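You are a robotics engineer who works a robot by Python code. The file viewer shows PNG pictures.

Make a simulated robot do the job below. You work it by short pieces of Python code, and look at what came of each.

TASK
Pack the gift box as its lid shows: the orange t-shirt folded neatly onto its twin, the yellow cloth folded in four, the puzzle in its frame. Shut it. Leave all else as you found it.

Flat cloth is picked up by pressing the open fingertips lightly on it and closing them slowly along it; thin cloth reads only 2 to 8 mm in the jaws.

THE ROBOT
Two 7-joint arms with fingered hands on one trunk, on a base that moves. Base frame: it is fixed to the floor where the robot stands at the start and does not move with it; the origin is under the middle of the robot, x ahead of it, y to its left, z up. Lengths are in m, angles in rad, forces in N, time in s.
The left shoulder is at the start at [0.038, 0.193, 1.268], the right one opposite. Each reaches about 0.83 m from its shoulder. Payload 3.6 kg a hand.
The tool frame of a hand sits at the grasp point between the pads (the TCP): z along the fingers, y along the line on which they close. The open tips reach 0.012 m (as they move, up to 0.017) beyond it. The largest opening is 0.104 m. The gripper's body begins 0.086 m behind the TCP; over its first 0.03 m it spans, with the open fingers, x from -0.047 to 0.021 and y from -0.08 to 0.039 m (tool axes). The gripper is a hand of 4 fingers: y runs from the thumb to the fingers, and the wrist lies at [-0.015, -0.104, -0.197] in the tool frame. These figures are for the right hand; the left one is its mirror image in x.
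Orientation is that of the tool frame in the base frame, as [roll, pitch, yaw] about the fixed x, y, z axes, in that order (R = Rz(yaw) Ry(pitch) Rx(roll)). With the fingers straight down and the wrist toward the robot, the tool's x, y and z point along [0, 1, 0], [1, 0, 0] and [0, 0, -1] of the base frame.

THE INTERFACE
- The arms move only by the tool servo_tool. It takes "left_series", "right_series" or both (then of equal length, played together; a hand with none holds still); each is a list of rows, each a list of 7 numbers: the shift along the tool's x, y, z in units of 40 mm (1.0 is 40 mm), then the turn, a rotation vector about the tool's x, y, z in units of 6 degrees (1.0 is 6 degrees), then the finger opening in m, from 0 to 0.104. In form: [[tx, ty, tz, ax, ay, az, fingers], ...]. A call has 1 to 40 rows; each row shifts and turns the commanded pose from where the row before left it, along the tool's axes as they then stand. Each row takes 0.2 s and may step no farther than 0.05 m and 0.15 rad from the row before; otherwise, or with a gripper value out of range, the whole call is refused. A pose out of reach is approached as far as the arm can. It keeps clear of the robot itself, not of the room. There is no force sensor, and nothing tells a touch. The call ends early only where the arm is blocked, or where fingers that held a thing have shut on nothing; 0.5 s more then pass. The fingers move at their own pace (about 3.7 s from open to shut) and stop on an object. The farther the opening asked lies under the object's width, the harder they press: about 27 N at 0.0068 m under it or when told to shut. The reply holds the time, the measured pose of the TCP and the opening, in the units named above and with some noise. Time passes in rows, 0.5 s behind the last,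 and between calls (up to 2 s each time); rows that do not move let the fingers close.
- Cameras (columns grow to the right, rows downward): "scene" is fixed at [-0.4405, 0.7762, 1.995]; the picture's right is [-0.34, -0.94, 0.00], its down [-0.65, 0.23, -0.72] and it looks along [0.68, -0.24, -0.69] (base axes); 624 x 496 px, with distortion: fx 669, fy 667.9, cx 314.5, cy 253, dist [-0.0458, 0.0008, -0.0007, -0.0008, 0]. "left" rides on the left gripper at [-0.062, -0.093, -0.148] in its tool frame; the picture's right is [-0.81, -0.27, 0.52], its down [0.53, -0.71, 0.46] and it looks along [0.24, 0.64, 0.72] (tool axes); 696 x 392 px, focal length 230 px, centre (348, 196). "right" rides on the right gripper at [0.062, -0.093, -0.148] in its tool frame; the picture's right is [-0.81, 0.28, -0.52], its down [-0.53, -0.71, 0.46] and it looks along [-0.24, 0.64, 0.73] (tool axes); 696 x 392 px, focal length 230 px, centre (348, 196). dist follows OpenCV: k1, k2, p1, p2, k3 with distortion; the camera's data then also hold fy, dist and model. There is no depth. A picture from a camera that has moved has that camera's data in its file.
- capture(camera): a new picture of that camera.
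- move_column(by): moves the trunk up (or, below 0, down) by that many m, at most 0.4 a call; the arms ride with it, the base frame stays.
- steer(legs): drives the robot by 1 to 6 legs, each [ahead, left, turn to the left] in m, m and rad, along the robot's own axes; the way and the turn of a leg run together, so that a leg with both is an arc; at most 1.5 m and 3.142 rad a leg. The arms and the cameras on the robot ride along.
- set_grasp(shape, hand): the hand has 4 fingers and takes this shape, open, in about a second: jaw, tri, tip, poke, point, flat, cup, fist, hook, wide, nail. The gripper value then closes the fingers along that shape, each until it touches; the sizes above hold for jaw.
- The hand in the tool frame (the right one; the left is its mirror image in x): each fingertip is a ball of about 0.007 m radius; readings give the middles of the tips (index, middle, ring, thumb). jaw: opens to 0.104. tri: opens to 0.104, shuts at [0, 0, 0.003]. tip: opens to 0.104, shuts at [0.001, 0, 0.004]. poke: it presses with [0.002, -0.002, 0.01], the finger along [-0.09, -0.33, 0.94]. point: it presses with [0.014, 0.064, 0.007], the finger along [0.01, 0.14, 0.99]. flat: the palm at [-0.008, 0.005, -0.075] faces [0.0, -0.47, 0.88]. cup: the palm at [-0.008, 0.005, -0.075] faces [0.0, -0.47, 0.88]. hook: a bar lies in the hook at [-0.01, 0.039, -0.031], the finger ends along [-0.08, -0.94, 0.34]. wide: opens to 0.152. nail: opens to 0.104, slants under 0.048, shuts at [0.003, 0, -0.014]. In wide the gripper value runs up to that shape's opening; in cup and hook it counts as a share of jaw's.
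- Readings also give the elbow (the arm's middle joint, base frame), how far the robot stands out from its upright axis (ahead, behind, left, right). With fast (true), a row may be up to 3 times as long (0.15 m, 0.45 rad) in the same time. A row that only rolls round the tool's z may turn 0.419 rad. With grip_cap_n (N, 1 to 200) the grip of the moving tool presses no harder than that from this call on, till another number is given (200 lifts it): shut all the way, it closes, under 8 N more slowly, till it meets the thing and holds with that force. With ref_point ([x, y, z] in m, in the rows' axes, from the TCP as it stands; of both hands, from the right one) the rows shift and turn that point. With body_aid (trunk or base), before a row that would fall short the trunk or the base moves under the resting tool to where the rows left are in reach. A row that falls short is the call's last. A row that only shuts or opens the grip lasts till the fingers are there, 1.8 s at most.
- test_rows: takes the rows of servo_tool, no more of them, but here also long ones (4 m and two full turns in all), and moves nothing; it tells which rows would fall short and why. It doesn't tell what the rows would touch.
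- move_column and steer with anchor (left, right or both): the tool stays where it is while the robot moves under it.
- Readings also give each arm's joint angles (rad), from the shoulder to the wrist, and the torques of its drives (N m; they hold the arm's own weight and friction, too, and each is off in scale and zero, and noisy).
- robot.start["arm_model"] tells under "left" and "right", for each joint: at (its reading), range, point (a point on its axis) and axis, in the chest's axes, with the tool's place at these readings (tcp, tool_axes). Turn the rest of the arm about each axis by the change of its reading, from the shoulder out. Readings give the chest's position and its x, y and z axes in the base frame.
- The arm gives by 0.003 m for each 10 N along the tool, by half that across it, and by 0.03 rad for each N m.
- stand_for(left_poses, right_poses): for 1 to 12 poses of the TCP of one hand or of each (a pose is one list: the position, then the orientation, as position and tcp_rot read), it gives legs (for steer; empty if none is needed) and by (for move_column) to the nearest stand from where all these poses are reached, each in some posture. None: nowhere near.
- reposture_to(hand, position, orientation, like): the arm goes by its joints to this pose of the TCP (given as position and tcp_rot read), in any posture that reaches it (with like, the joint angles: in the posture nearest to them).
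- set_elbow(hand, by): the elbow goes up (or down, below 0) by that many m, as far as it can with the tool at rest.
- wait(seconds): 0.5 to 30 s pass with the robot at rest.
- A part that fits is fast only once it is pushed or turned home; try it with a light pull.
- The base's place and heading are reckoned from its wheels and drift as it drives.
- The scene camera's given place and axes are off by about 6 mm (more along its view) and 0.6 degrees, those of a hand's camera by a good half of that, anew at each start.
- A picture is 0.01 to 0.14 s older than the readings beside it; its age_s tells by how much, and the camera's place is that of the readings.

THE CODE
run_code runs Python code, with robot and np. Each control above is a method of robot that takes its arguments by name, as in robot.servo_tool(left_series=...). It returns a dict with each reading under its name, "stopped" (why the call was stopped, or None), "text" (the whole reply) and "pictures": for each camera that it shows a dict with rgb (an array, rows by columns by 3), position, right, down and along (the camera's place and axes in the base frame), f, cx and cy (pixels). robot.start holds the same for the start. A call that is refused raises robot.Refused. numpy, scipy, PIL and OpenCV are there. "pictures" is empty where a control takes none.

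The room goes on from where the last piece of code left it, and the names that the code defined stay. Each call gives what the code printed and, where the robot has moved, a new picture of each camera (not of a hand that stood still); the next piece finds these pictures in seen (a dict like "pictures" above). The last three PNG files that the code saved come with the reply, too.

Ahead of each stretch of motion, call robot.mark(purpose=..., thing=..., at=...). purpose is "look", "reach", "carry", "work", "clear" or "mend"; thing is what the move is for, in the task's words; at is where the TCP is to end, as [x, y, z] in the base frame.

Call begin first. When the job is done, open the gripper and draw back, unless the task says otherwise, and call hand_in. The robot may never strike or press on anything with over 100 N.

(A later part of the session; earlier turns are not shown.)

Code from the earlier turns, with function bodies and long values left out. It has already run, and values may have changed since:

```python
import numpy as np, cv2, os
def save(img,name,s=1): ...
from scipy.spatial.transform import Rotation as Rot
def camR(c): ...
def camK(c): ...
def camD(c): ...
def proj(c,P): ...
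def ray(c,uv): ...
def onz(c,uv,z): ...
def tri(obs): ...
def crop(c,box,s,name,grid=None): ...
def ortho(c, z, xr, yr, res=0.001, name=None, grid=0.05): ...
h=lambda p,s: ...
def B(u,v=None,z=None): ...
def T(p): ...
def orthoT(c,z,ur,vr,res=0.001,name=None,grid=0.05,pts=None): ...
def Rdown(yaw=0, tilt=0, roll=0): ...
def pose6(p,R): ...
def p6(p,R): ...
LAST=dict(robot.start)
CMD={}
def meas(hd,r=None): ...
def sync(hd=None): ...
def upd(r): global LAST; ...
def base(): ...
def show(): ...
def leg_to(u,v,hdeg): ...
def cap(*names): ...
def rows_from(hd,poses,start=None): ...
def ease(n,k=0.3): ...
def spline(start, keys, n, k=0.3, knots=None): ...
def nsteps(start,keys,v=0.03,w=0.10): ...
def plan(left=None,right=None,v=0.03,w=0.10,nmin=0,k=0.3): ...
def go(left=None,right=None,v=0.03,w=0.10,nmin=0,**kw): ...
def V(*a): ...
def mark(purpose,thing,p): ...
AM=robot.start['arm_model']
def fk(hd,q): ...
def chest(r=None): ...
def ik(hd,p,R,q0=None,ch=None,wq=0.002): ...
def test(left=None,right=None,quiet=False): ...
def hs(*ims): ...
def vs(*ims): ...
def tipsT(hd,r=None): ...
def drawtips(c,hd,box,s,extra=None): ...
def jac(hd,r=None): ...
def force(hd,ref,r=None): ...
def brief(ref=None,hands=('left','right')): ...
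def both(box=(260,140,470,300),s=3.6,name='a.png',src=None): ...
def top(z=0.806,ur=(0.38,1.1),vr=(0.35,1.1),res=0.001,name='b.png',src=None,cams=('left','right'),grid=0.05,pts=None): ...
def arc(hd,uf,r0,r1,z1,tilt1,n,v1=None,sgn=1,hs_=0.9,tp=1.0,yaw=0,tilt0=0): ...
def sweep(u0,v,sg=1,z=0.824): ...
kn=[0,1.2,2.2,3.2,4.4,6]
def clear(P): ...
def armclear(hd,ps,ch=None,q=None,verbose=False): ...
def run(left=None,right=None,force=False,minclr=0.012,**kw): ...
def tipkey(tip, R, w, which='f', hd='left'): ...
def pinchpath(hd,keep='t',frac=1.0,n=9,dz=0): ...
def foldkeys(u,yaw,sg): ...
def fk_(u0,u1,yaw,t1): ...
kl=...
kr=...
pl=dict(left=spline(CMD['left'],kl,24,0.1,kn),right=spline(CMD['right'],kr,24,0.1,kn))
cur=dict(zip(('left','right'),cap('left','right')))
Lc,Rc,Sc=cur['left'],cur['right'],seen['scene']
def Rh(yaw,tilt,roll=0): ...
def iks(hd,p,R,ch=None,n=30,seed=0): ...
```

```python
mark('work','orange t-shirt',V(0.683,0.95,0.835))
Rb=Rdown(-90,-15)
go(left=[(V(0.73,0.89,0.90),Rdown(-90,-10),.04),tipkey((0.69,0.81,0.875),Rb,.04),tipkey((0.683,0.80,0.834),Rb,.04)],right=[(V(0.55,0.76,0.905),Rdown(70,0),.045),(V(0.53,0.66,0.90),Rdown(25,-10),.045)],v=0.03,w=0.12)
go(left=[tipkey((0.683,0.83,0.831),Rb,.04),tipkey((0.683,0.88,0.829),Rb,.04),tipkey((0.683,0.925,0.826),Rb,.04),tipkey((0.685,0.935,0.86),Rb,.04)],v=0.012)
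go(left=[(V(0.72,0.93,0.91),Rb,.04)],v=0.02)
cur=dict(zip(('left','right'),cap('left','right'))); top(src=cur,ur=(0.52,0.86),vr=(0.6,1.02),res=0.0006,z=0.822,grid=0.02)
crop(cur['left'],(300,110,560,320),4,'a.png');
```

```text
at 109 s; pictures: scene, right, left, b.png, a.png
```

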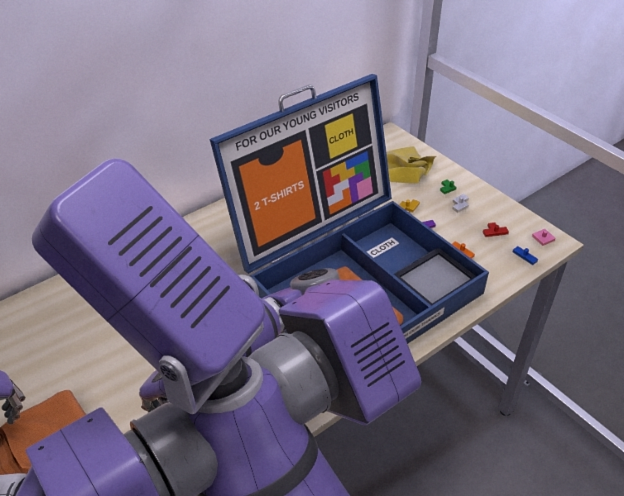

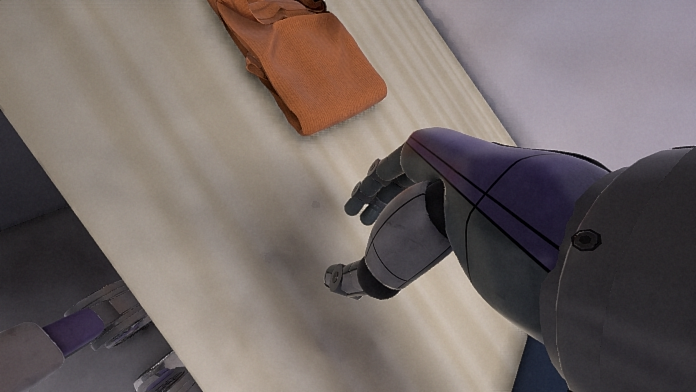

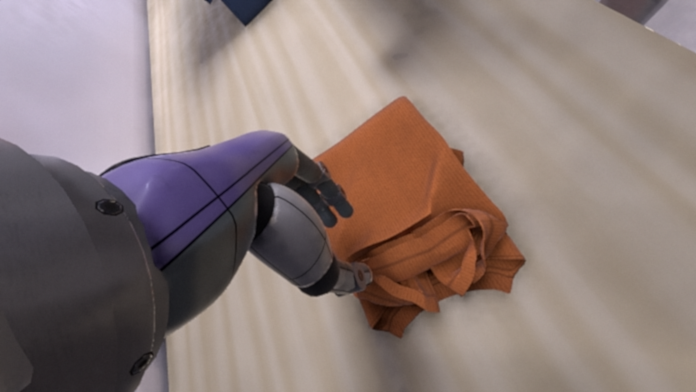

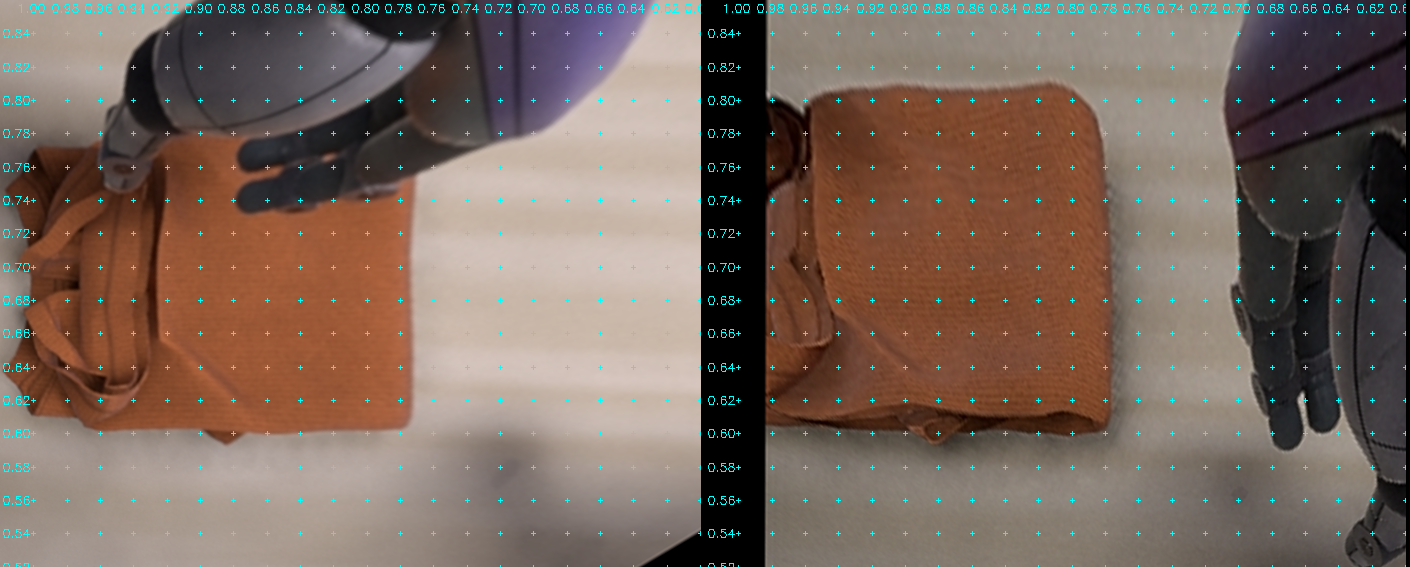

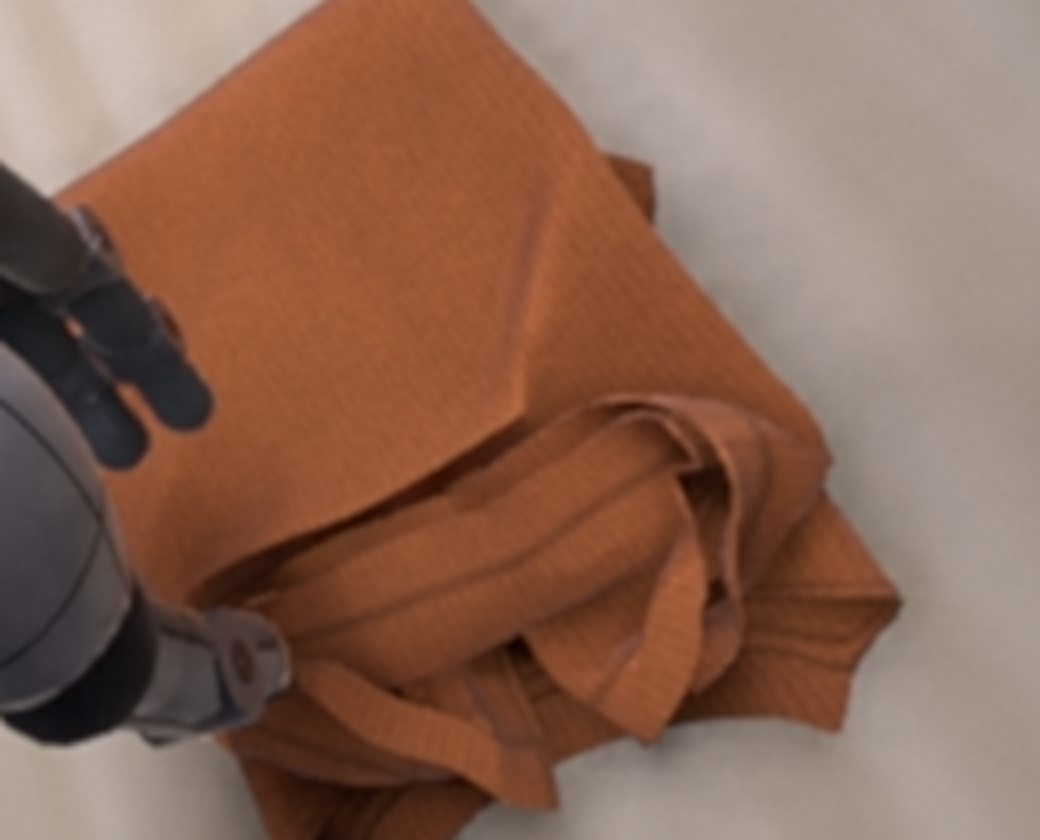

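```python
CAMT={'left':V(-0.062,-0.093,-0.148),'right':V(0.062,-0.093,-0.148)}
def segd(a,b,c,d):
    s=np.linspace(0,1,9)[:,None]; A=a+(b-a)*s; C=c+(d-c)*s
    return np.linalg.norm(A[:,None]-C[None],axis=2).min()
def caps(hd,p,R,J):
    sx=1 if hd=='right' else -1; palm=p+R@V(-0.012*sx,0.0,-0.085); cam=p+R@CAMT[hd]
    return [(J[1],J[3],.05),(J[3],J[5],.055),(J[5],J[6],.048),(J[6],palm,.04),(palm,p+R@V(-0.012*sx,0,0),.03),(cam,cam,.025)]
def pairclear(left,right,ch=None,ql=None,qr=None,step=1,verbose=True):
    w=9
    for (pl_,Rl_,_),(pr_,Rr_,_) in list(zip(left,right))[::-1][::step][::-1]:
        ql,el,Jl=ik('left',np.array(pl_),Rl_,ql,ch); qr,er,Jr=ik('right',np.array(pr_),Rr_,qr,ch)
        A=caps('left',np.array(pl_),Rl_,Jl); Bc=caps('right',np.array(pr_),Rr_,Jr)
        d=min((round(segd(a[0],a[1],b[0],b[1])-a[2]-b[2],3),i,j) for i,a in enumerate(A) for j,b in enumerate(Bc)); w=min(w,d[0])
        env=min(clear(P)-0.058 for J in (Jl,Jr) for P in (J[3],(J[3]+J[5])/2,J[5],J[6]))
        if verbose: print(np.round(pl_,2),ql.round(2),'%.3f'%el,'|',np.round(pr_,2),qr.round(2),'%.3f'%er,'gap %.3f %d %d'%d,'env %.3f'%env)
    return w,ql,qr
GL=Rh(-105,-25,7); GR=Rh(-75,-25,-7)
print(GL@V(0,0,-1),GR@V(0,0,-1))
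def ftip(hd,tip,R,w):
    sx=1 if hd=='right' else -1
    return (np.array(tip,float)-R@V(-0.003*sx,w/2+0.007,0.004),R,w)
kl=[(V(0.745,0.84,0.90),Rh(-100,-22,5),.046),ftip('left',(0.742,0.755,0.855),GL,.046)]
kr=[(V(0.57,0.68,0.89),Rh(-30,-22,-3),.046),ftip('right',(0.638,0.755,0.855),GR,.046)]
pl=plan(left=kl,right=kr,w=0.12); test(**pl); pairclear(pl['left'],pl['right'],step=3); print(pl['left'][-1][0],pl['right'][-1][0])
```

```text
[-0.2263 -0.3736  0.8996] [ 0.2263 -0.3736  0.8996]
TEST: every row is in reach
[0.72 0.92 0.91] [ 1.59  0.92 -1.31  1.43  1.69 -1.32 -1.15] 0.000 | [0.53 0.66 0.9 ] [ 1.27  0.48 -1.4   2.34  0.56 -1.75  1.3 ] 0.000 gap 0.211 0 5 env 0.111
[0.73 0.9  0.91] [ 1.6   0.87 -1.33  1.43  1.66 -1.32 -1.14] 0.000 | [0.54 0.66 0.9 ] [ 1.24  0.41 -1.34  2.26  0.59 -1.88  1.48] 0.000 gap 0.205 3 3 env 0.104
[0.74 0.88 0.91] [ 1.61  0.81 -1.35  1.44  1.61 -1.32 -1.13] 0.000 | [0.56 0.67 0.89] [ 1.26  0.32 -1.31  2.11  0.67 -1.99  1.76] 0.000 gap 0.175 3 3 env 0.112
[0.74 0.86 0.9 ] [ 1.62  0.75 -1.37  1.44  1.56 -1.31 -1.11] 0.000 | [0.58 0.68 0.89] [ 1.35  0.26 -1.35  1.96  0.83 -1.99  2.06] 0.000 gap 0.117 3 5 env 0.137
[0.75 0.83 0.9 ] [ 1.63  0.7  -1.4   1.46  1.51 -1.3  -1.09] 0.000 | [0.59 0.71 0.88] [ 1.37  0.18 -1.34  1.8   0.88 -1.99  2.23] 0.000 gap 0.063 2 5 env 0.152
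[0.75 0.81 0.89] [ 1.62  0.64 -1.42  1.46  1.46 -1.28 -1.07] 0.000 | [0.61 0.74 0.88] [ 1.38  0.05 -1.31  1.59  0.89 -1.99  2.38] 0.000 gap 0.006 5 5 env 0.175
[0.75 0.79 0.88] [ 1.61  0.6  -1.44  1.45  1.42 -1.27 -1.06] 0.000 | [0.63 0.77 0.87] [ 1.38 -0.06 -1.28  1.4   0.88 -1.97  2.47] 0.000 gap -0.025 5 5 env 0.182
[0.75 0.78 0.87] [ 1.61  0.57 -1.45  1.44  1.41 -1.26 -1.05] 0.000 | [0.63 0.78 0.87] [ 1.38 -0.11 -1.26  1.3   0.88 -1.96  2.5 ] 0.000 gap -0.040 1 1 env 0.180
[0.7453 0.7807 0.8709] [0.6347 0.7807 0.8709]
at 109 s; pictures: scene
```

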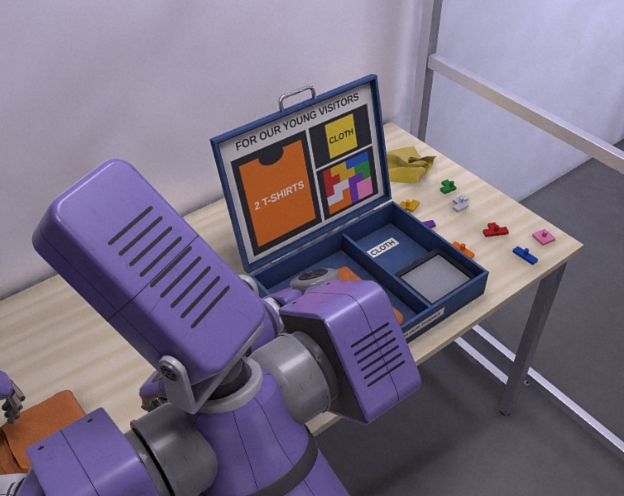

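```python
def chest_at(u,v,hdeg,dz=None):
    cp,cR=chest(); b=base(); A=Rot.from_euler('z',hdeg-b[2],degrees=True).as_matrix()
    cp=A@(cp-V(b[0],b[1],0))+V(u,v,0); return cp,A@cR
for bs in ((0.217,0.656,0),(0.217,0.80,-15),(0.20,0.88,-25),(0.2,0.92,-35)):
  for toe,roll,tilt in ((0,12,-25),(10,10,-25),(15,8,-20),(20,8,-20),(0,15,-20)):
    GL=Rh(-90-toe,tilt,-roll); GR=Rh(-90+toe,tilt,roll)
    a=[ftip('left',(0.748,0.77,0.8095),GL,.02)]; b=[ftip('right',(0.632,0.77,0.8095),GR,.02)]
    print(bs,toe,roll,tilt,end=' '); pairclear(a,b,chest_at(*bs),np.array([1.6,.6,-1.4,1.4,1.4,-1.27,-1.05]),np.array([1.38,.1,-1.3,1.5,.9,-1.8,2.4]))
```

```text
(0.217, 0.656, 0) 0 12 -25 [0.75 0.78 0.82] [ 1.54  0.34 -1.39  0.9   1.52 -1.39 -0.95] 0.000 | [0.63 0.78 0.82] [ 1.19 -0.1  -1.32  1.42  0.53 -1.88  2.98] 0.000 gap 0.002 5 5 env 0.123
(0.217, 0.656, 0) 10 10 -25 [0.75 0.78 0.82] [ 1.55  0.33 -1.41  0.93  1.5  -1.4  -1.11] 0.000 | [0.63 0.78 0.82] [ 1.26 -0.05 -1.39  1.45  0.64 -1.81  2.85] 0.000 gap 0.003 1 5 env 0.124
(0.217, 0.656, 0) 15 8 -20 [0.75 0.78 0.82] [ 1.53  0.36 -1.38  0.94  1.55 -1.39 -1.26] 0.000 | [0.63 0.78 0.82] [ 1.3  -0.1  -1.44  1.39  0.66 -1.84  2.76] 0.000 gap -0.000 1 1 env 0.124
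(0.217, 0.656, 0) 20 8 -20 [0.75 0.78 0.82] [ 1.54  0.34 -1.38  0.91  1.55 -1.41 -1.35] 0.000 | [0.63 0.78 0.82] [ 1.31 -0.08 -1.46  1.41  0.66 -1.82  2.69] 0.000 gap 0.002 1 1 env 0.124
(0.217, 0.656, 0) 0 15 -20 [0.75 0.78 0.82] [ 1.53  0.32 -1.34  0.8   1.59 -1.41 -1.05] 0.000 | [0.63 0.78 0.82] [ 0.82 -0.33 -0.91  1.36 -0.23 -1.99  2.54] 0.000 gap -0.004 1 1 env 0.112
(0.217, 0.8, -15) 0 12 -25 [0.75 0.78 0.82] [ 1.51  0.43 -1.39  1.07  1.49 -1.31 -0.62] 0.000 | [0.63 0.78 0.82] [ 1.24  0.09 -1.4   1.64  0.61 -1.82  2.82] 0.000 gap 0.002 5 5 env 0.123
(0.217, 0.8, -15) 10 10 -25 [0.75 0.78 0.82] [ 1.53  0.41 -1.4   1.07  1.49 -1.33 -0.79] 0.000 | [0.63 0.78 0.82] [ 1.27  0.12 -1.43  1.65  0.65 -1.77  2.64] 0.000 gap 0.003 5 5 env 0.124
(0.217, 0.8, -15) 15 8 -20 [0.75 0.78 0.82] [ 1.5   0.45 -1.38  1.1   1.53 -1.3  -0.93] 0.000 | [0.63 0.78 0.82] [ 1.31  0.07 -1.49  1.61  0.65 -1.8   2.57] 0.000 gap 0.008 5 5 env 0.124
(0.217, 0.8, -15) 20 8 -20 [0.75 0.78 0.82] [ 1.51  0.43 -1.38  1.07  1.54 -1.32 -1.02] 0.000 | [0.63 0.78 0.82] [ 1.32  0.09 -1.5   1.64  0.66 -1.77  2.5 ] 0.000 gap 0.018 5 5 env 0.124
(0.217, 0.8, -15) 0 15 -20 [0.75 0.78 0.82] [ 1.49  0.45 -1.34  1.03  1.58 -1.3  -0.7 ] 0.000 | [0.63 0.78 0.82] [ 1.24  0.04 -1.46  1.62  0.54 -1.87  2.87] 0.000 gap 0.019 5 5 env 0.119
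(0.2, 0.88, -25) 0 12 -25 [0.75 0.78 0.82] [ 1.52  0.43 -1.36  0.96  1.5  -1.28 -0.56] 0.000 | [0.63 0.78 0.82] [ 1.3   0.1  -1.41  1.56  0.64 -1.71  2.61] 0.000 gap 0.002 5 5 env 0.123
(0.2, 0.88, -25) 10 10 -25 [0.75 0.78 0.82] [ 1.53  0.41 -1.37  0.96  1.5  -1.31 -0.74] 0.000 | [0.63 0.78 0.82] [ 1.33  0.12 -1.43  1.56  0.69 -1.66  2.42] 0.000 gap 0.003 5 5 env 0.124
(0.2, 0.88, -25) 15 8 -20 [0.75 0.78 0.82] [ 1.51  0.46 -1.35  1.01  1.53 -1.27 -0.87] 0.000 | [0.63 0.78 0.82] [ 1.36  0.08 -1.5   1.54  0.68 -1.69  2.36] 0.000 gap 0.008 5 5 env 0.124
(0.2, 0.88, -25) 20 8 -20 [0.75 0.78 0.82] [ 1.51  0.44 -1.35  0.97  1.54 -1.29 -0.97] 0.000 | [0.63 0.78 0.82] [ 1.37  0.1  -1.51  1.56  0.68 -1.65  2.28] 0.000 gap 0.018 5 5 env 0.124
(0.2, 0.88, -25) 0 15 -20 [0.75 0.78 0.82] [ 1.49  0.46 -1.31  0.94  1.58 -1.26 -0.63] 0.000 | [0.63 0.78 0.82] [ 1.3   0.06 -1.47  1.57  0.56 -1.75  2.68] 0.000 gap 0.019 5 5 env 0.119
(0.2, 0.92, -35) 0 12 -25 [0.75 0.78 0.82] [ 1.49  0.6  -1.34  1.08  1.52 -1.24 -0.46] 0.000 | [0.63 0.78 0.82] [ 1.33 -0.   -1.45  1.45  0.66 -1.63  2.46] 0.000 gap 0.002 5 5 env 0.123
(0.2, 0.92, -35) 10 10 -25 [0.75 0.78 0.82] [ 1.5   0.58 -1.36  1.07  1.51 -1.27 -0.63] 0.000 | [0.63 0.78 0.82] [ 1.36  0.01 -1.47  1.44  0.71 -1.58  2.27] 0.000 gap 0.003 5 5 env 0.124
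(0.2, 0.92, -35) 15 8 -20 [0.75 0.78 0.82] [ 1.48  0.63 -1.33  1.12  1.55 -1.22 -0.76] 0.000 | [0.63 0.78 0.82] [ 1.39 -0.02 -1.53  1.43  0.69 -1.61  2.21] 0.000 gap 0.008 5 5 env 0.124
(0.2, 0.92, -35) 20 8 -20 [0.75 0.78 0.82] [ 1.48  0.61 -1.33  1.09  1.56 -1.25 -0.86] 0.000 | [0.63 0.78 0.82] [ 1.4  -0.   -1.54  1.45  0.69 -1.57  2.13] 0.000 gap 0.018 5 5 env 0.124
(0.2, 0.92, -35) 0 15 -20 [0.75 0.78 0.82] [ 1.46  0.64 -1.3   1.07  1.6  -1.2  -0.52] 0.000 | [0.63 0.78 0.82] [ 1.33 -0.03 -1.51  1.47  0.58 -1.67  2.54] 0.000 gap 0.019 5 5 env 0.119
at 109 s; pictures: none, as the robot has not moved
```

```python
mark('reach','orange t-shirt',V(0.75,0.765,0.87))
upd(robot.steer(legs=[leg_to(0.217,0.80,-15)])); sync(); show()
GL=Rh(-112,-20,-9); GR=Rh(-68,-20,9)
kl=[(V(0.765,0.83,0.90),Rh(-110,-18,-7),.046),ftip('left',(0.742,0.752,0.85),GL,.046)]
kr=[(V(0.57,0.72,0.89),Rh(-35,-18,5),.046),ftip('right',(0.638,0.752,0.85),GR,.046)]
pl=plan(left=kl,right=kr,w=0.12); test(**pl); w,_,_=pairclear(pl['left'],pl['right'],step=3)
if w>0.008: run(**pl); show()
cur=dict(zip(('left','right'),cap('left','right'))); top(src=cur,ur=(0.54,0.84),vr=(0.68,1.06),res=0.0005,z=0.818,grid=0.02,pts=np.r_[tipsT('left'),tipsT('right')])
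```

```text
STOPPED: stopped in leg 1: the robot was blocked (the scanner: something stands in an arm's way); the commanded pose is now the measured one
left p [0.7552 0.9333 0.9098] err [0. 0. 0.] rot err [0. 0. 0.] w 0.0409 elbow [0.53  1.128 1.157] q [ 1.58  0.94 -1.31  1.43  1.7  -1.32 -1.16]
right p [0.5227 0.6983 0.899 ] err [0. 0. 0.] rot err [0. 0. 0.] w 0.0442 elbow [0.437 0.385 1.052] q [ 1.29  0.51 -1.43  2.37  0.55 -1.69  1.22]
t 113.7 base [ 0.2123  0.7463 -9.5494] chest [0.2485 0.7413 1.2353] pitch 22.4 [-0.456, 0.08] [0.56, 0.26, 0.5, 0.38]
TEST: every row is in reach
[0.76 0.93 0.91] [ 1.59  0.92 -1.31  1.42  1.7  -1.33 -1.15] 0.000 | [0.53 0.7  0.9 ] [ 1.28  0.5  -1.41  2.36  0.55 -1.72  1.26] 0.000 gap 0.212 0 5 env 0.122
[0.76 0.9  0.91] [ 1.61  0.84 -1.33  1.36  1.69 -1.36 -1.14] 0.000 | [0.54 0.7  0.9 ] [ 1.24  0.44 -1.36  2.3   0.54 -1.82  1.44] 0.000 gap 0.208 0 5 env 0.117
[0.76 0.87 0.91] [ 1.63  0.73 -1.35  1.29  1.68 -1.4  -1.14] 0.000 | [0.55 0.71 0.89] [ 1.18  0.35 -1.28  2.19  0.53 -1.94  1.68] 0.000 gap 0.180 3 3 env 0.117
[0.76 0.84 0.9 ] [ 1.65  0.62 -1.37  1.21  1.68 -1.44 -1.15] 0.000 | [0.58 0.72 0.89] [ 1.21  0.27 -1.28  2.06  0.57 -1.99  1.97] 0.000 gap 0.141 1 5 env 0.132
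[0.76 0.81 0.89] [ 1.65  0.52 -1.39  1.14  1.66 -1.45 -1.13] 0.000 | [0.6  0.74 0.88] [ 1.24  0.19 -1.3   1.93  0.57 -1.99  2.2 ] 0.000 gap 0.090 1 5 env 0.152
[0.75 0.79 0.87] [ 1.63  0.45 -1.42  1.1   1.64 -1.43 -1.11] 0.000 | [0.62 0.77 0.87] [ 1.22  0.08 -1.29  1.77  0.53 -1.99  2.36] 0.000 gap 0.041 1 5 env 0.162
[0.75 0.78 0.86] [ 1.62  0.42 -1.43  1.09  1.62 -1.42 -1.1 ] 0.000 | [0.63 0.78 0.86] [ 1.22  0.03 -1.27  1.68  0.51 -1.98  2.42] 0.000 gap 0.020 1 5 env 0.161
left p [0.7499 0.7774 0.8647] err [ 0.1 -0.3  0.3] rot err [ 0.1 -0.1  0.3] w 0.0448 elbow [0.591 0.981 1.13 ] q [ 1.61  0.42 -1.41  1.09  1.61 -1.42 -1.09]
right p [0.63   0.7775 0.8647] err [-0.1 -0.1  0.3] rot err [ 0.1 -0.2  0.1] w 0.0454 elbow [0.498 0.511 1.064] q [ 1.4   0.07 -1.47  1.69  0.74 -1.86  2.59]
t 117.9 base [ 0.2122  0.7464 -9.5494] chest [0.2482 0.7413 1.236 ] pitch 22.3 [-0.456, 0.08] [0.63, 0.26, 0.36, 0.26]
at 118 s; pictures: scene, right, left, b.png
```

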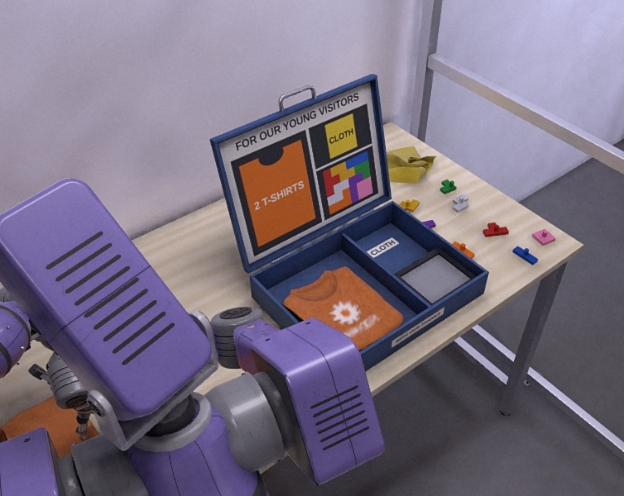

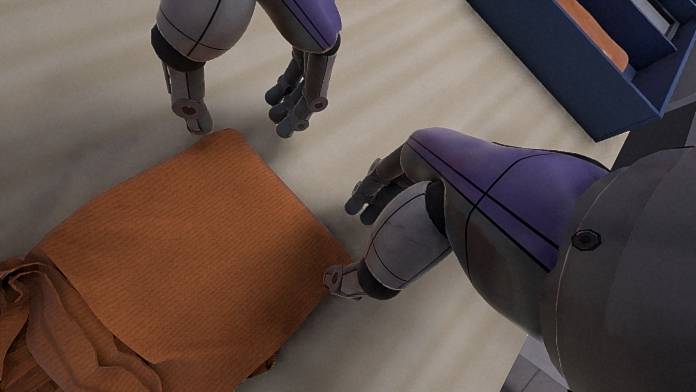

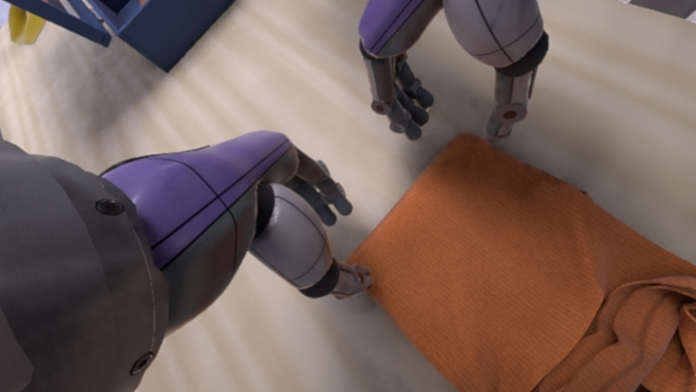

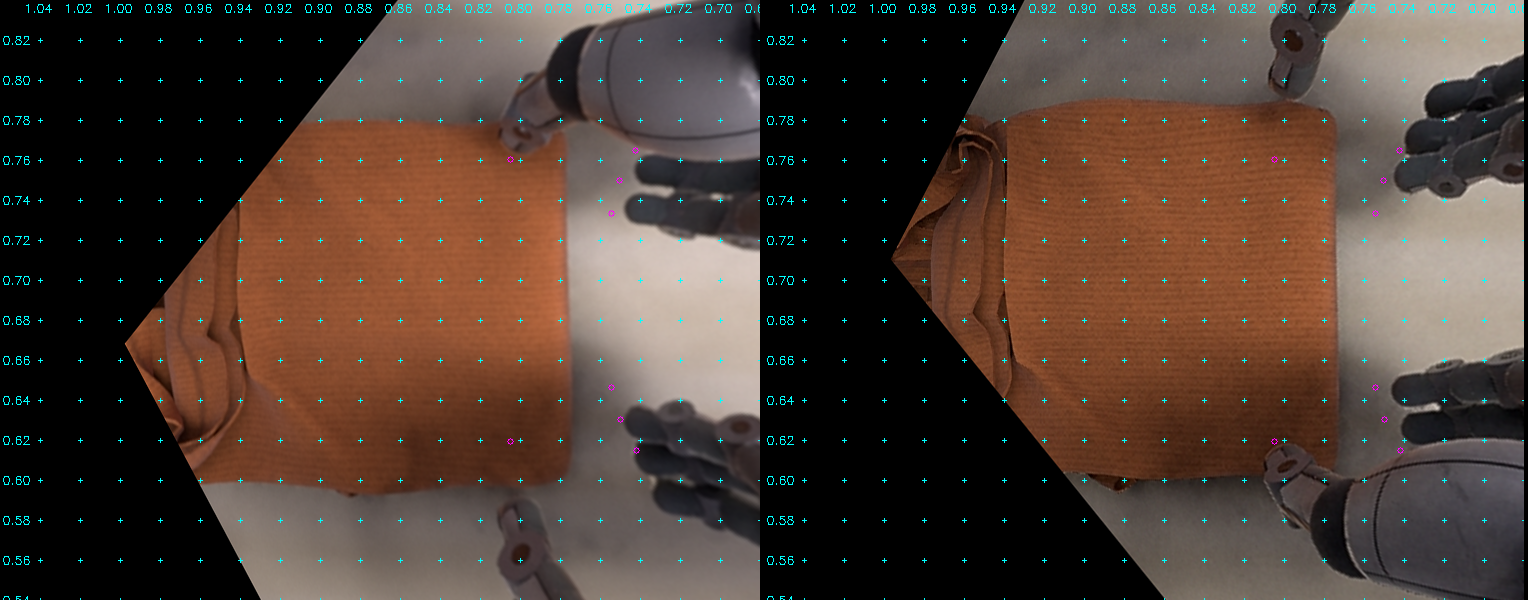

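```python
_clear0=clear
def clear(P): return min(_clear0(P),1.19-P[1],1.16-P[0])
def crease(hd,R,th,w,wc=None,zf=0.8095):
    # thumb over th (u,v), fingertips on the table
    y=R[:,1]; f=V(th[0],th[1],0)+y*(w+0.014); f[2]=zf
    k=ftip(hd,f,R,w); return (k[0],R,w if wc is None else wc)
thL,thR=(0.758,0.811),(0.623,0.811)
go(left=[crease('left',GL,thL,.046,zf=0.82)],right=[crease('right',GR,thR,.046,zf=0.82)],v=0.012); ref=LAST
go(left=[crease('left',GL,thL,.046)],right=[crease('right',GR,thR,.046)],v=0.005); brief(ref)
mark('work','orange t-shirt',V(0.755,0.8,0.818))
ws=list(np.arange(0.042,0.0135,-0.004))
run(left=[crease('left',GL,thL,w) for w in ws]+[crease('left',GL,thL,0.012,0)]*4,right=[crease('right',GR,thR,w) for w in ws]+[crease('right',GR,thR,0.012,0)]*4); brief(ref)
print(LAST['left_fingertips'],LAST['right_fingertips'])
cur=dict(zip(('left','right'),cap('left','right'))); both((150,50,550,330),2,src=cur)
```

```text
left [0.7452 0.7845 0.8237] err [ 0.5  0.1 -0.2] w 0.0448 F [ 1.  -1.8 -2. ] tipz [0.8036 0.8024 0.8019 0.8243]
right [0.6361 0.7846 0.8242] err [-0.2  0.3  0.3] w 0.0454 F [-0.2  1.4 -2. ] tipz [0.8046 0.8018 0.8022 0.8246]
left [0.7505 0.7988 0.8189] err [-0.2 -0.3  0.8] w 0.0111 F [ 0.3 -1.6  0.3] tipz [0.8046 0.8023 0.804  0.815 ]
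right [0.6305 0.7992 0.8191] err [0.2 0.1 1. ] w 0.01 F [ 0.2 -1.6  3. ] tipz [0.805  0.8024 0.8036 0.8135]
[[-0.009, 0.014, 0.0041], [0.0118, 0.0129, 0.0037], [0.0274, 0.0093, 0.0008], [-0.0043, -0.0026, -0.0017]] [[0.0077, 0.0139, 0.0038], [-0.0108, 0.0129, 0.0039], [-0.0285, 0.0083, 0.0015], [0.0029, -0.0041, 0.0005]]
at 123 s; pictures: scene, right, left, a.png
```

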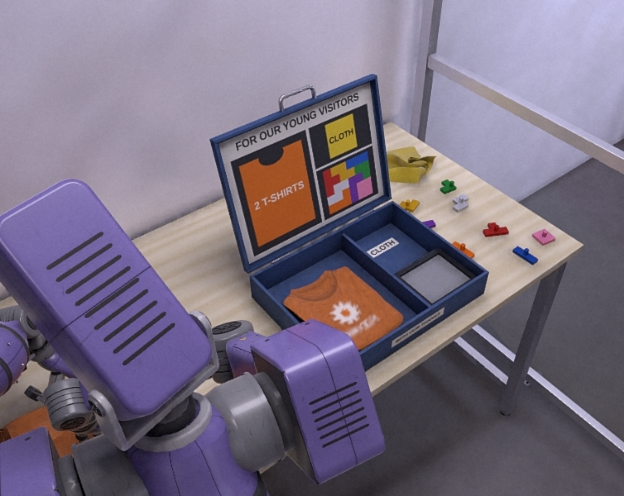

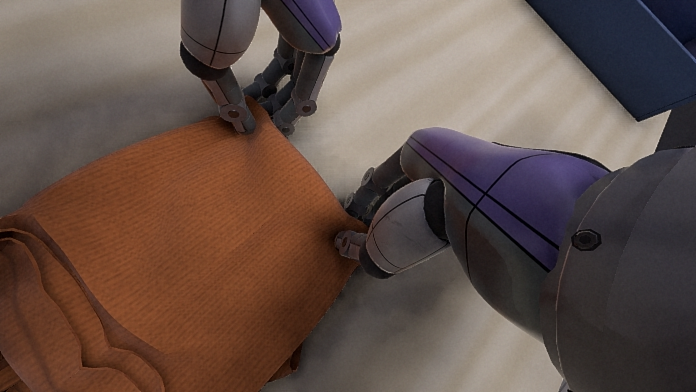

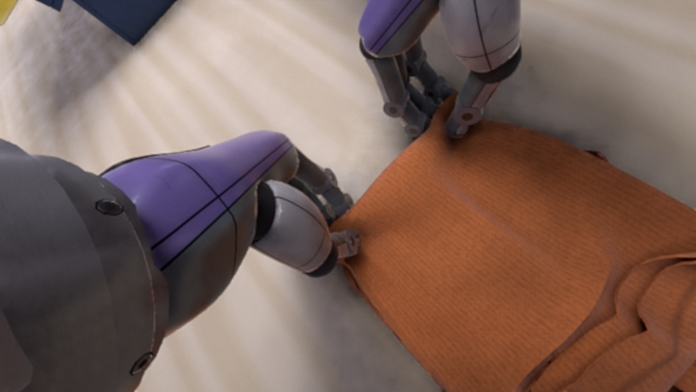

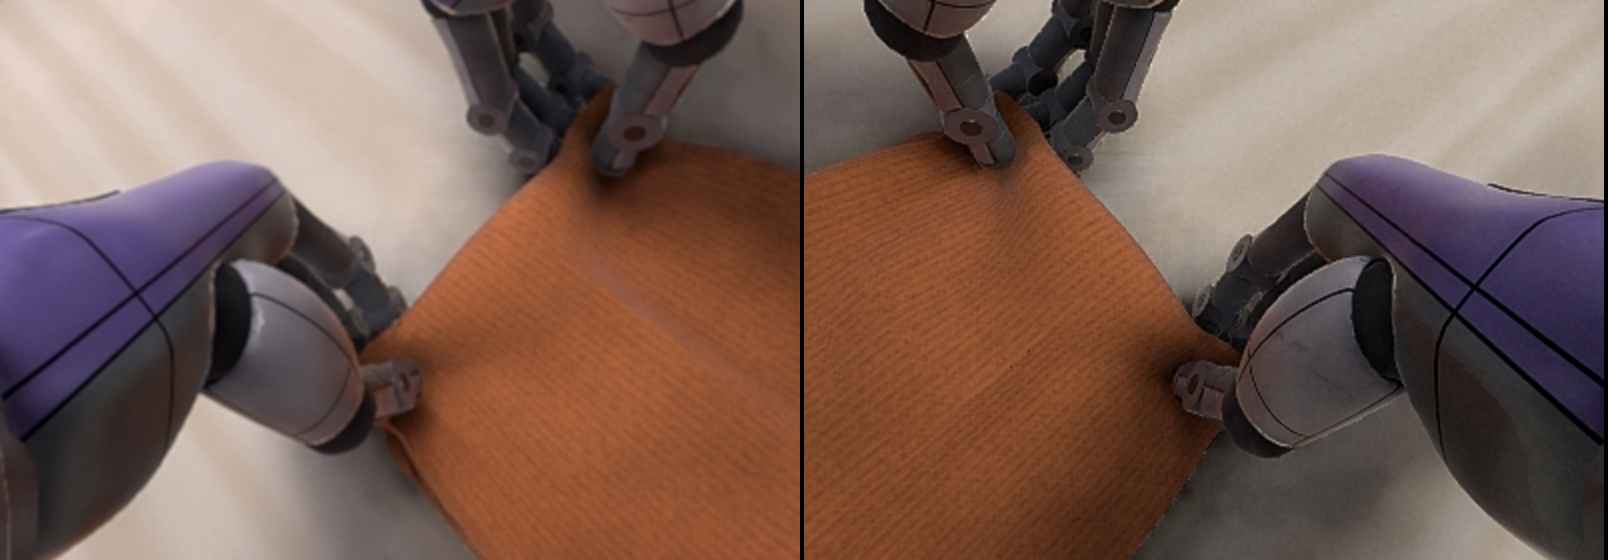

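```python
M0=(CMD['left'][0]+CMD['right'][0])/2
Rz=lambda a:Rot.from_euler('z',a,degrees=True).as_matrix()
Ry=lambda a:Rot.from_euler('y',a,degrees=True).as_matrix()
F0=Rz(-90)
REL={hd:(F0.T@(CMD[hd][0]-M0),F0.T@CMD[hd][1]) for hd in ('left','right')}
def pairF(M,yaw,pitch): return (np.array(M,float),Rz(yaw)@Ry(-pitch),0)
def pairposes(Fs,g=None):
    return {hd:[(M+F@REL[hd][0],F@REL[hd][1],w if g is None else g) for M,F,w in Fs] for hd in REL}
PF=(M0,F0,0)
keys=[pairF((0.69,0.805,0.90),-90,0),pairF((0.685,0.80,1.0),-82,6),pairF((0.675,0.78,1.07),-60,15),pairF((0.66,0.75,1.11),-30,28),pairF((0.65,0.72,1.125),0,38)]
Fs=spline(PF,keys,36,0.2); pp=pairposes(Fs)
test(**pp); w,ql,qr=pairclear(pp['left'],pp['right'],step=3)
ch=chest_at(0.16,0.2,0)
keys2=[pairF((0.745,0.195,1.11),0,38),pairF((0.735,0.195,1.055),0,38),pairF((0.66,0.195,0.98),0,36),pairF((0.56,0.195,0.90),0,32),pairF((0.50,0.195,0.85),0,28)]
p2=pairposes(keys2); pairclear(p2['left'],p2['right'],ch,ql,qr);
```

```text
TEST: left hand would fall short: row 35 (row 35: joint 4 at its end (1 is at the shoulder); short by 0.004 m and 0.035 rad; the last pose is in reach with the trunk moved by -0.05 m; with body_aid the robot looks for a place from which the rows are in reach)
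[0.75 0.8  0.84] [ 1.56  0.45 -1.4   1.06  1.59 -1.4  -1.16] 0.000 | [0.63 0.8  0.84] [ 1.37 -0.01 -1.51  1.57  0.7  -1.81  2.59] 0.000 gap 0.018 1 5 env 0.140
[0.75 0.8  0.88] [ 1.62  0.5  -1.38  1.16  1.62 -1.47 -1.1 ] 0.000 | [0.63 0.8  0.88] [ 1.42 -0.02 -1.45  1.63  0.76 -1.9   2.61] 0.000 gap 0.014 1 5 env 0.126
[0.75 0.81 0.94] [ 1.68  0.57 -1.33  1.26  1.67 -1.52 -1.01] 0.000 | [0.63 0.8  0.94] [ 1.55 -0.03 -1.43  1.7   0.89 -1.99  2.61] 0.000 gap 0.016 1 5 env 0.108
[0.75 0.81 0.98] [ 1.73  0.63 -1.28  1.35  1.72 -1.54 -0.91] 0.000 | [0.63 0.8  0.98] [ 1.74 -0.03 -1.47  1.74  1.08 -1.99  2.63] 0.000 gap 0.022 1 5 env 0.090
[0.74 0.81 1.02] [ 1.76  0.7  -1.23  1.44  1.76 -1.52 -0.77] 0.000 | [0.62 0.78 1.02] [ 1.87 -0.   -1.48  1.79  1.18 -1.99  2.55] 0.000 gap 0.025 5 5 env 0.069
[0.73 0.81 1.05] [ 1.77  0.79 -1.19  1.57  1.77 -1.45 -0.58] 0.000 | [0.62 0.76 1.05] [ 1.97  0.05 -1.48  1.88  1.21 -1.99  2.4 ] 0.000 gap 0.025 5 5 env 0.044
[0.72 0.81 1.08] [ 1.78  0.89 -1.15  1.73  1.73 -1.35 -0.35] 0.000 | [0.62 0.74 1.08] [ 2.04  0.12 -1.47  1.97  1.2  -1.97  2.22] 0.000 gap 0.025 5 5 env 0.018
[0.71 0.81 1.1 ] [ 1.77  1.   -1.12  1.95  1.6  -1.23 -0.03] 0.000 | [0.63 0.72 1.09] [ 2.1   0.22 -1.48  2.09  1.14 -1.91  2.01] 0.000 gap 0.025 5 5 env -0.009
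[0.69 0.8  1.11] [ 1.76  1.08 -1.09  2.17  1.39 -1.18  0.36] 0.000 | [0.63 0.7  1.11] [ 2.14  0.34 -1.49  2.21  1.07 -1.81  1.78] 0.000 gap 0.025 5 5 env -0.026
[0.67 0.79 1.12] [ 1.77  1.05 -1.08  2.38  1.1  -1.34  0.82] 0.000 | [0.64 0.68 1.12] [ 2.14  0.53 -1.49  2.31  0.97 -1.59  1.51] 0.000 gap 0.025 5 5 env -0.020
[0.66 0.79 1.12] [ 1.8   0.94 -1.11  2.49  0.93 -1.58  1.12] 0.001 | [0.65 0.67 1.12] [ 2.12  0.67 -1.49  2.35  0.92 -1.39  1.29] 0.000 gap 0.025 5 5 env 0.006
[0.65 0.78 1.12] [ 1.81  0.85 -1.11  2.49  0.89 -1.73  1.22] 0.008 | [0.65 0.66 1.12] [ 2.11  0.73 -1.49  2.35  0.91 -1.29  1.18] 0.000 gap 0.025 5 5 env 0.029
[0.74 0.26 1.11] [ 1.78  0.65 -1.2   1.9   0.79 -1.29  0.82] 0.000 | [0.74 0.13 1.11] [ 2.05  0.72 -1.54  1.9   0.89 -1.1   0.97] 0.000 gap 0.025 5 5 env 0.180
[0.74 0.26 1.06] [ 1.67  0.67 -1.25  1.95  0.66 -1.23  0.89] 0.000 | [0.74 0.13 1.06] [ 1.95  0.73 -1.58  1.96  0.73 -1.06  1.06] 0.000 gap 0.025 5 5 env 0.173
[0.66 0.26 0.98] [ 1.49  0.75 -1.32  2.19  0.45 -1.28  1.06] 0.000 | [0.66 0.13 0.98] [ 1.77  0.8  -1.65  2.19  0.48 -1.15  1.25] 0.000 gap 0.025 5 5 env 0.175
[0.56 0.26 0.9 ] [ 1.25  0.8  -1.46  2.38  0.17 -1.36  1.21] 0.000 | [0.56 0.13 0.9 ] [ 1.54  0.83 -1.77  2.39  0.18 -1.29  1.42] 0.000 gap 0.025 5 5 env 0.101
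[0.5  0.26 0.85] [ 1.11  0.81 -1.56  2.41  0.   -1.37  1.28] 0.000 | [0.5  0.13 0.85] [ 1.39  0.82 -1.86  2.42  0.02 -1.33  1.49] 0.000 gap 0.025 5 5 env 0.059
at 123 s; pictures: scene
```

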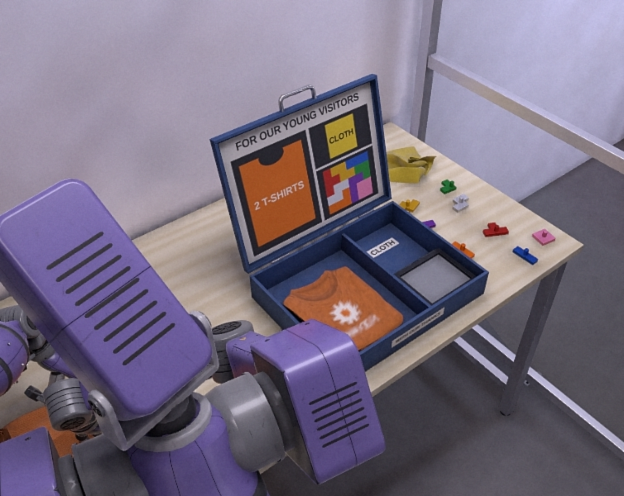

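```python
keys=[pairF((0.69,0.80,0.94),-90,2),pairF((0.70,0.765,1.03),-82,10),pairF((0.715,0.71,1.085),-60,20),pairF((0.725,0.66,1.115),-30,30),pairF((0.73,0.62,1.13),0,38)]
Fs=spline(PF,keys,36,0.2); pp=pairposes(Fs)
test(**pp); w,ql,qr=pairclear(pp['left'],pp['right'],step=3)
mark('carry','orange t-shirt',V(0.75,0.80,0.94))
Fs=spline(PF,keys[:1],9); run(**pairposes(Fs)); PF=Fs[-1]; show()
cur=dict(zip(('left','right'),cap('left','right')))
```

```text
TEST: every row is in reach
[0.75 0.8  0.84] [ 1.56  0.46 -1.4   1.07  1.59 -1.4  -1.16] 0.000 | [0.63 0.8  0.84] [ 1.37 -0.01 -1.51  1.58  0.7  -1.81  2.6 ] 0.000 gap 0.018 1 5 env 0.140
[0.75 0.8  0.89] [ 1.62  0.51 -1.37  1.17  1.63 -1.47 -1.1 ] 0.000 | [0.63 0.8  0.89] [ 1.44 -0.02 -1.44  1.65  0.77 -1.93  2.61] 0.000 gap 0.014 1 5 env 0.125
[0.75 0.8  0.95] [ 1.7   0.55 -1.33  1.25  1.68 -1.54 -1.03] 0.000 | [0.63 0.8  0.95] [ 1.61 -0.03 -1.45  1.69  0.96 -1.99  2.68] 0.000 gap 0.011 1 5 env 0.113
[0.75 0.79 1.  ] [ 1.76  0.57 -1.27  1.28  1.74 -1.56 -0.95] 0.000 | [0.63 0.78 1.  ] [ 1.82 -0.   -1.49  1.73  1.15 -1.99  2.65] 0.000 gap 0.018 1 5 env 0.107
[0.76 0.77 1.04] [ 1.8   0.57 -1.22  1.29  1.78 -1.54 -0.85] 0.000 | [0.64 0.75 1.04] [ 1.96  0.06 -1.51  1.78  1.25 -1.99  2.54] 0.000 gap 0.025 5 5 env 0.107
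[0.76 0.76 1.06] [ 1.81  0.61 -1.18  1.37  1.76 -1.44 -0.66] 0.000 | [0.65 0.72 1.06] [ 2.04  0.16 -1.51  1.87  1.22 -1.97  2.33] 0.000 gap 0.025 5 5 env 0.095
[0.77 0.74 1.09] [ 1.82  0.65 -1.16  1.48  1.71 -1.33 -0.44] 0.000 | [0.66 0.68 1.09] [ 2.1   0.27 -1.53  1.94  1.18 -1.92  2.1 ] 0.000 gap 0.025 5 5 env 0.083
[0.76 0.73 1.1 ] [ 1.82  0.71 -1.15  1.67  1.53 -1.21 -0.08] 0.000 | [0.68 0.64 1.1 ] [ 2.14  0.43 -1.55  2.05  1.08 -1.78  1.82] 0.000 gap 0.025 5 5 env 0.066
[0.76 0.71 1.11] [ 1.81  0.73 -1.15  1.85  1.27 -1.19  0.33] 0.000 | [0.69 0.61 1.11] [ 2.16  0.6  -1.56  2.11  1.01 -1.6   1.53] 0.000 gap 0.025 5 5 env 0.059
[0.75 0.7  1.12] [ 1.82  0.68 -1.16  2.01  0.97 -1.34  0.77] 0.000 | [0.71 0.58 1.12] [ 2.15  0.78 -1.55  2.13  0.97 -1.31  1.19] 0.000 gap 0.025 5 5 env 0.076
[0.73 0.69 1.13] [ 1.84  0.58 -1.2   2.08  0.78 -1.55  1.04] 0.000 | [0.72 0.57 1.13] [ 2.13  0.89 -1.54  2.09  1.02 -1.08  0.9 ] 0.000 gap 0.025 5 5 env 0.104
[0.73 0.68 1.13] [ 1.85  0.52 -1.23  2.09  0.72 -1.65  1.15] 0.000 | [0.73 0.56 1.13] [ 2.12  0.92 -1.54  2.05  1.08 -0.98  0.76] 0.000 gap 0.025 5 5 env 0.121
left p [0.75   0.7997 0.9407] err [-0.2 -0.3  0.7] rot err [0.  0.2 0.1] w 0.006 elbow [0.592 1.017 1.161] q [ 1.7   0.54 -1.35  1.24  1.69 -1.53 -1.04]
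right p [0.6297 0.8    0.94  ] err [-0.1  0.  -0. ] rot err [0.2 0.1 0.2] w 0.0058 elbow [0.534 0.533 1.135] q [ 1.66 -0.02 -1.51  1.69  1.02 -1.92  2.72]
t 125.5 base [ 0.2123  0.7463 -9.5494] chest [0.2488 0.7412 1.2347] pitch 22.5 [-0.456, 0.08] [0.63, 0.26, 0.4, 0.26]
at 126 s; pictures: scene, right, left
```

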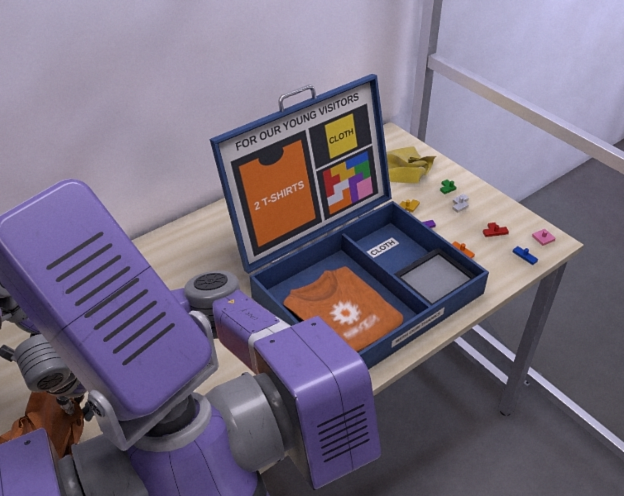

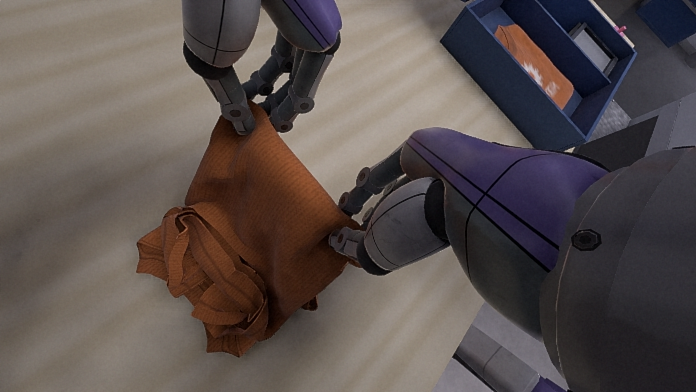

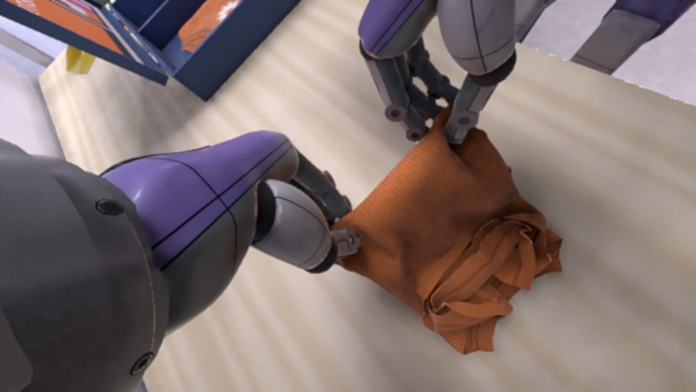

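```python
mark('carry','orange t-shirt',V(0.73,0.68,1.13))
Fs=spline(PF,keys[1:],24,0.25); run(**pairposes(Fs)); PF=Fs[-1]; show()
cur=dict(zip(('left','right'),cap('left','right'))); both((200,150,560,392),2.2,src=cur)
```

```text
left p [0.7304 0.6798 1.1297] err [ 0.4 -0.4 -0.3] rot err [-0. -0. -0.] w 0.0058 elbow [0.6   1.017 1.232] q [ 1.96  0.55 -1.34  2.09  0.78 -1.58  1.23]
right p [0.7301 0.5596 1.1306] err [ 0.1 -0.2  0.6] rot err [-0.1 -0.1  0. ] w 0.0027 elbow [0.397 0.287 1.289] q [ 2.28  0.92 -1.73  2.06  1.1  -0.89  0.81]
t 131.1 base [ 0.2122  0.7464 -9.5494] chest [0.2488 0.7412 1.2348] pitch 22.5 [-0.456, 0.08] [0.58, 0.26, 0.4, 0.49]
at 132 s; pictures: scene, right, left, a.png
```

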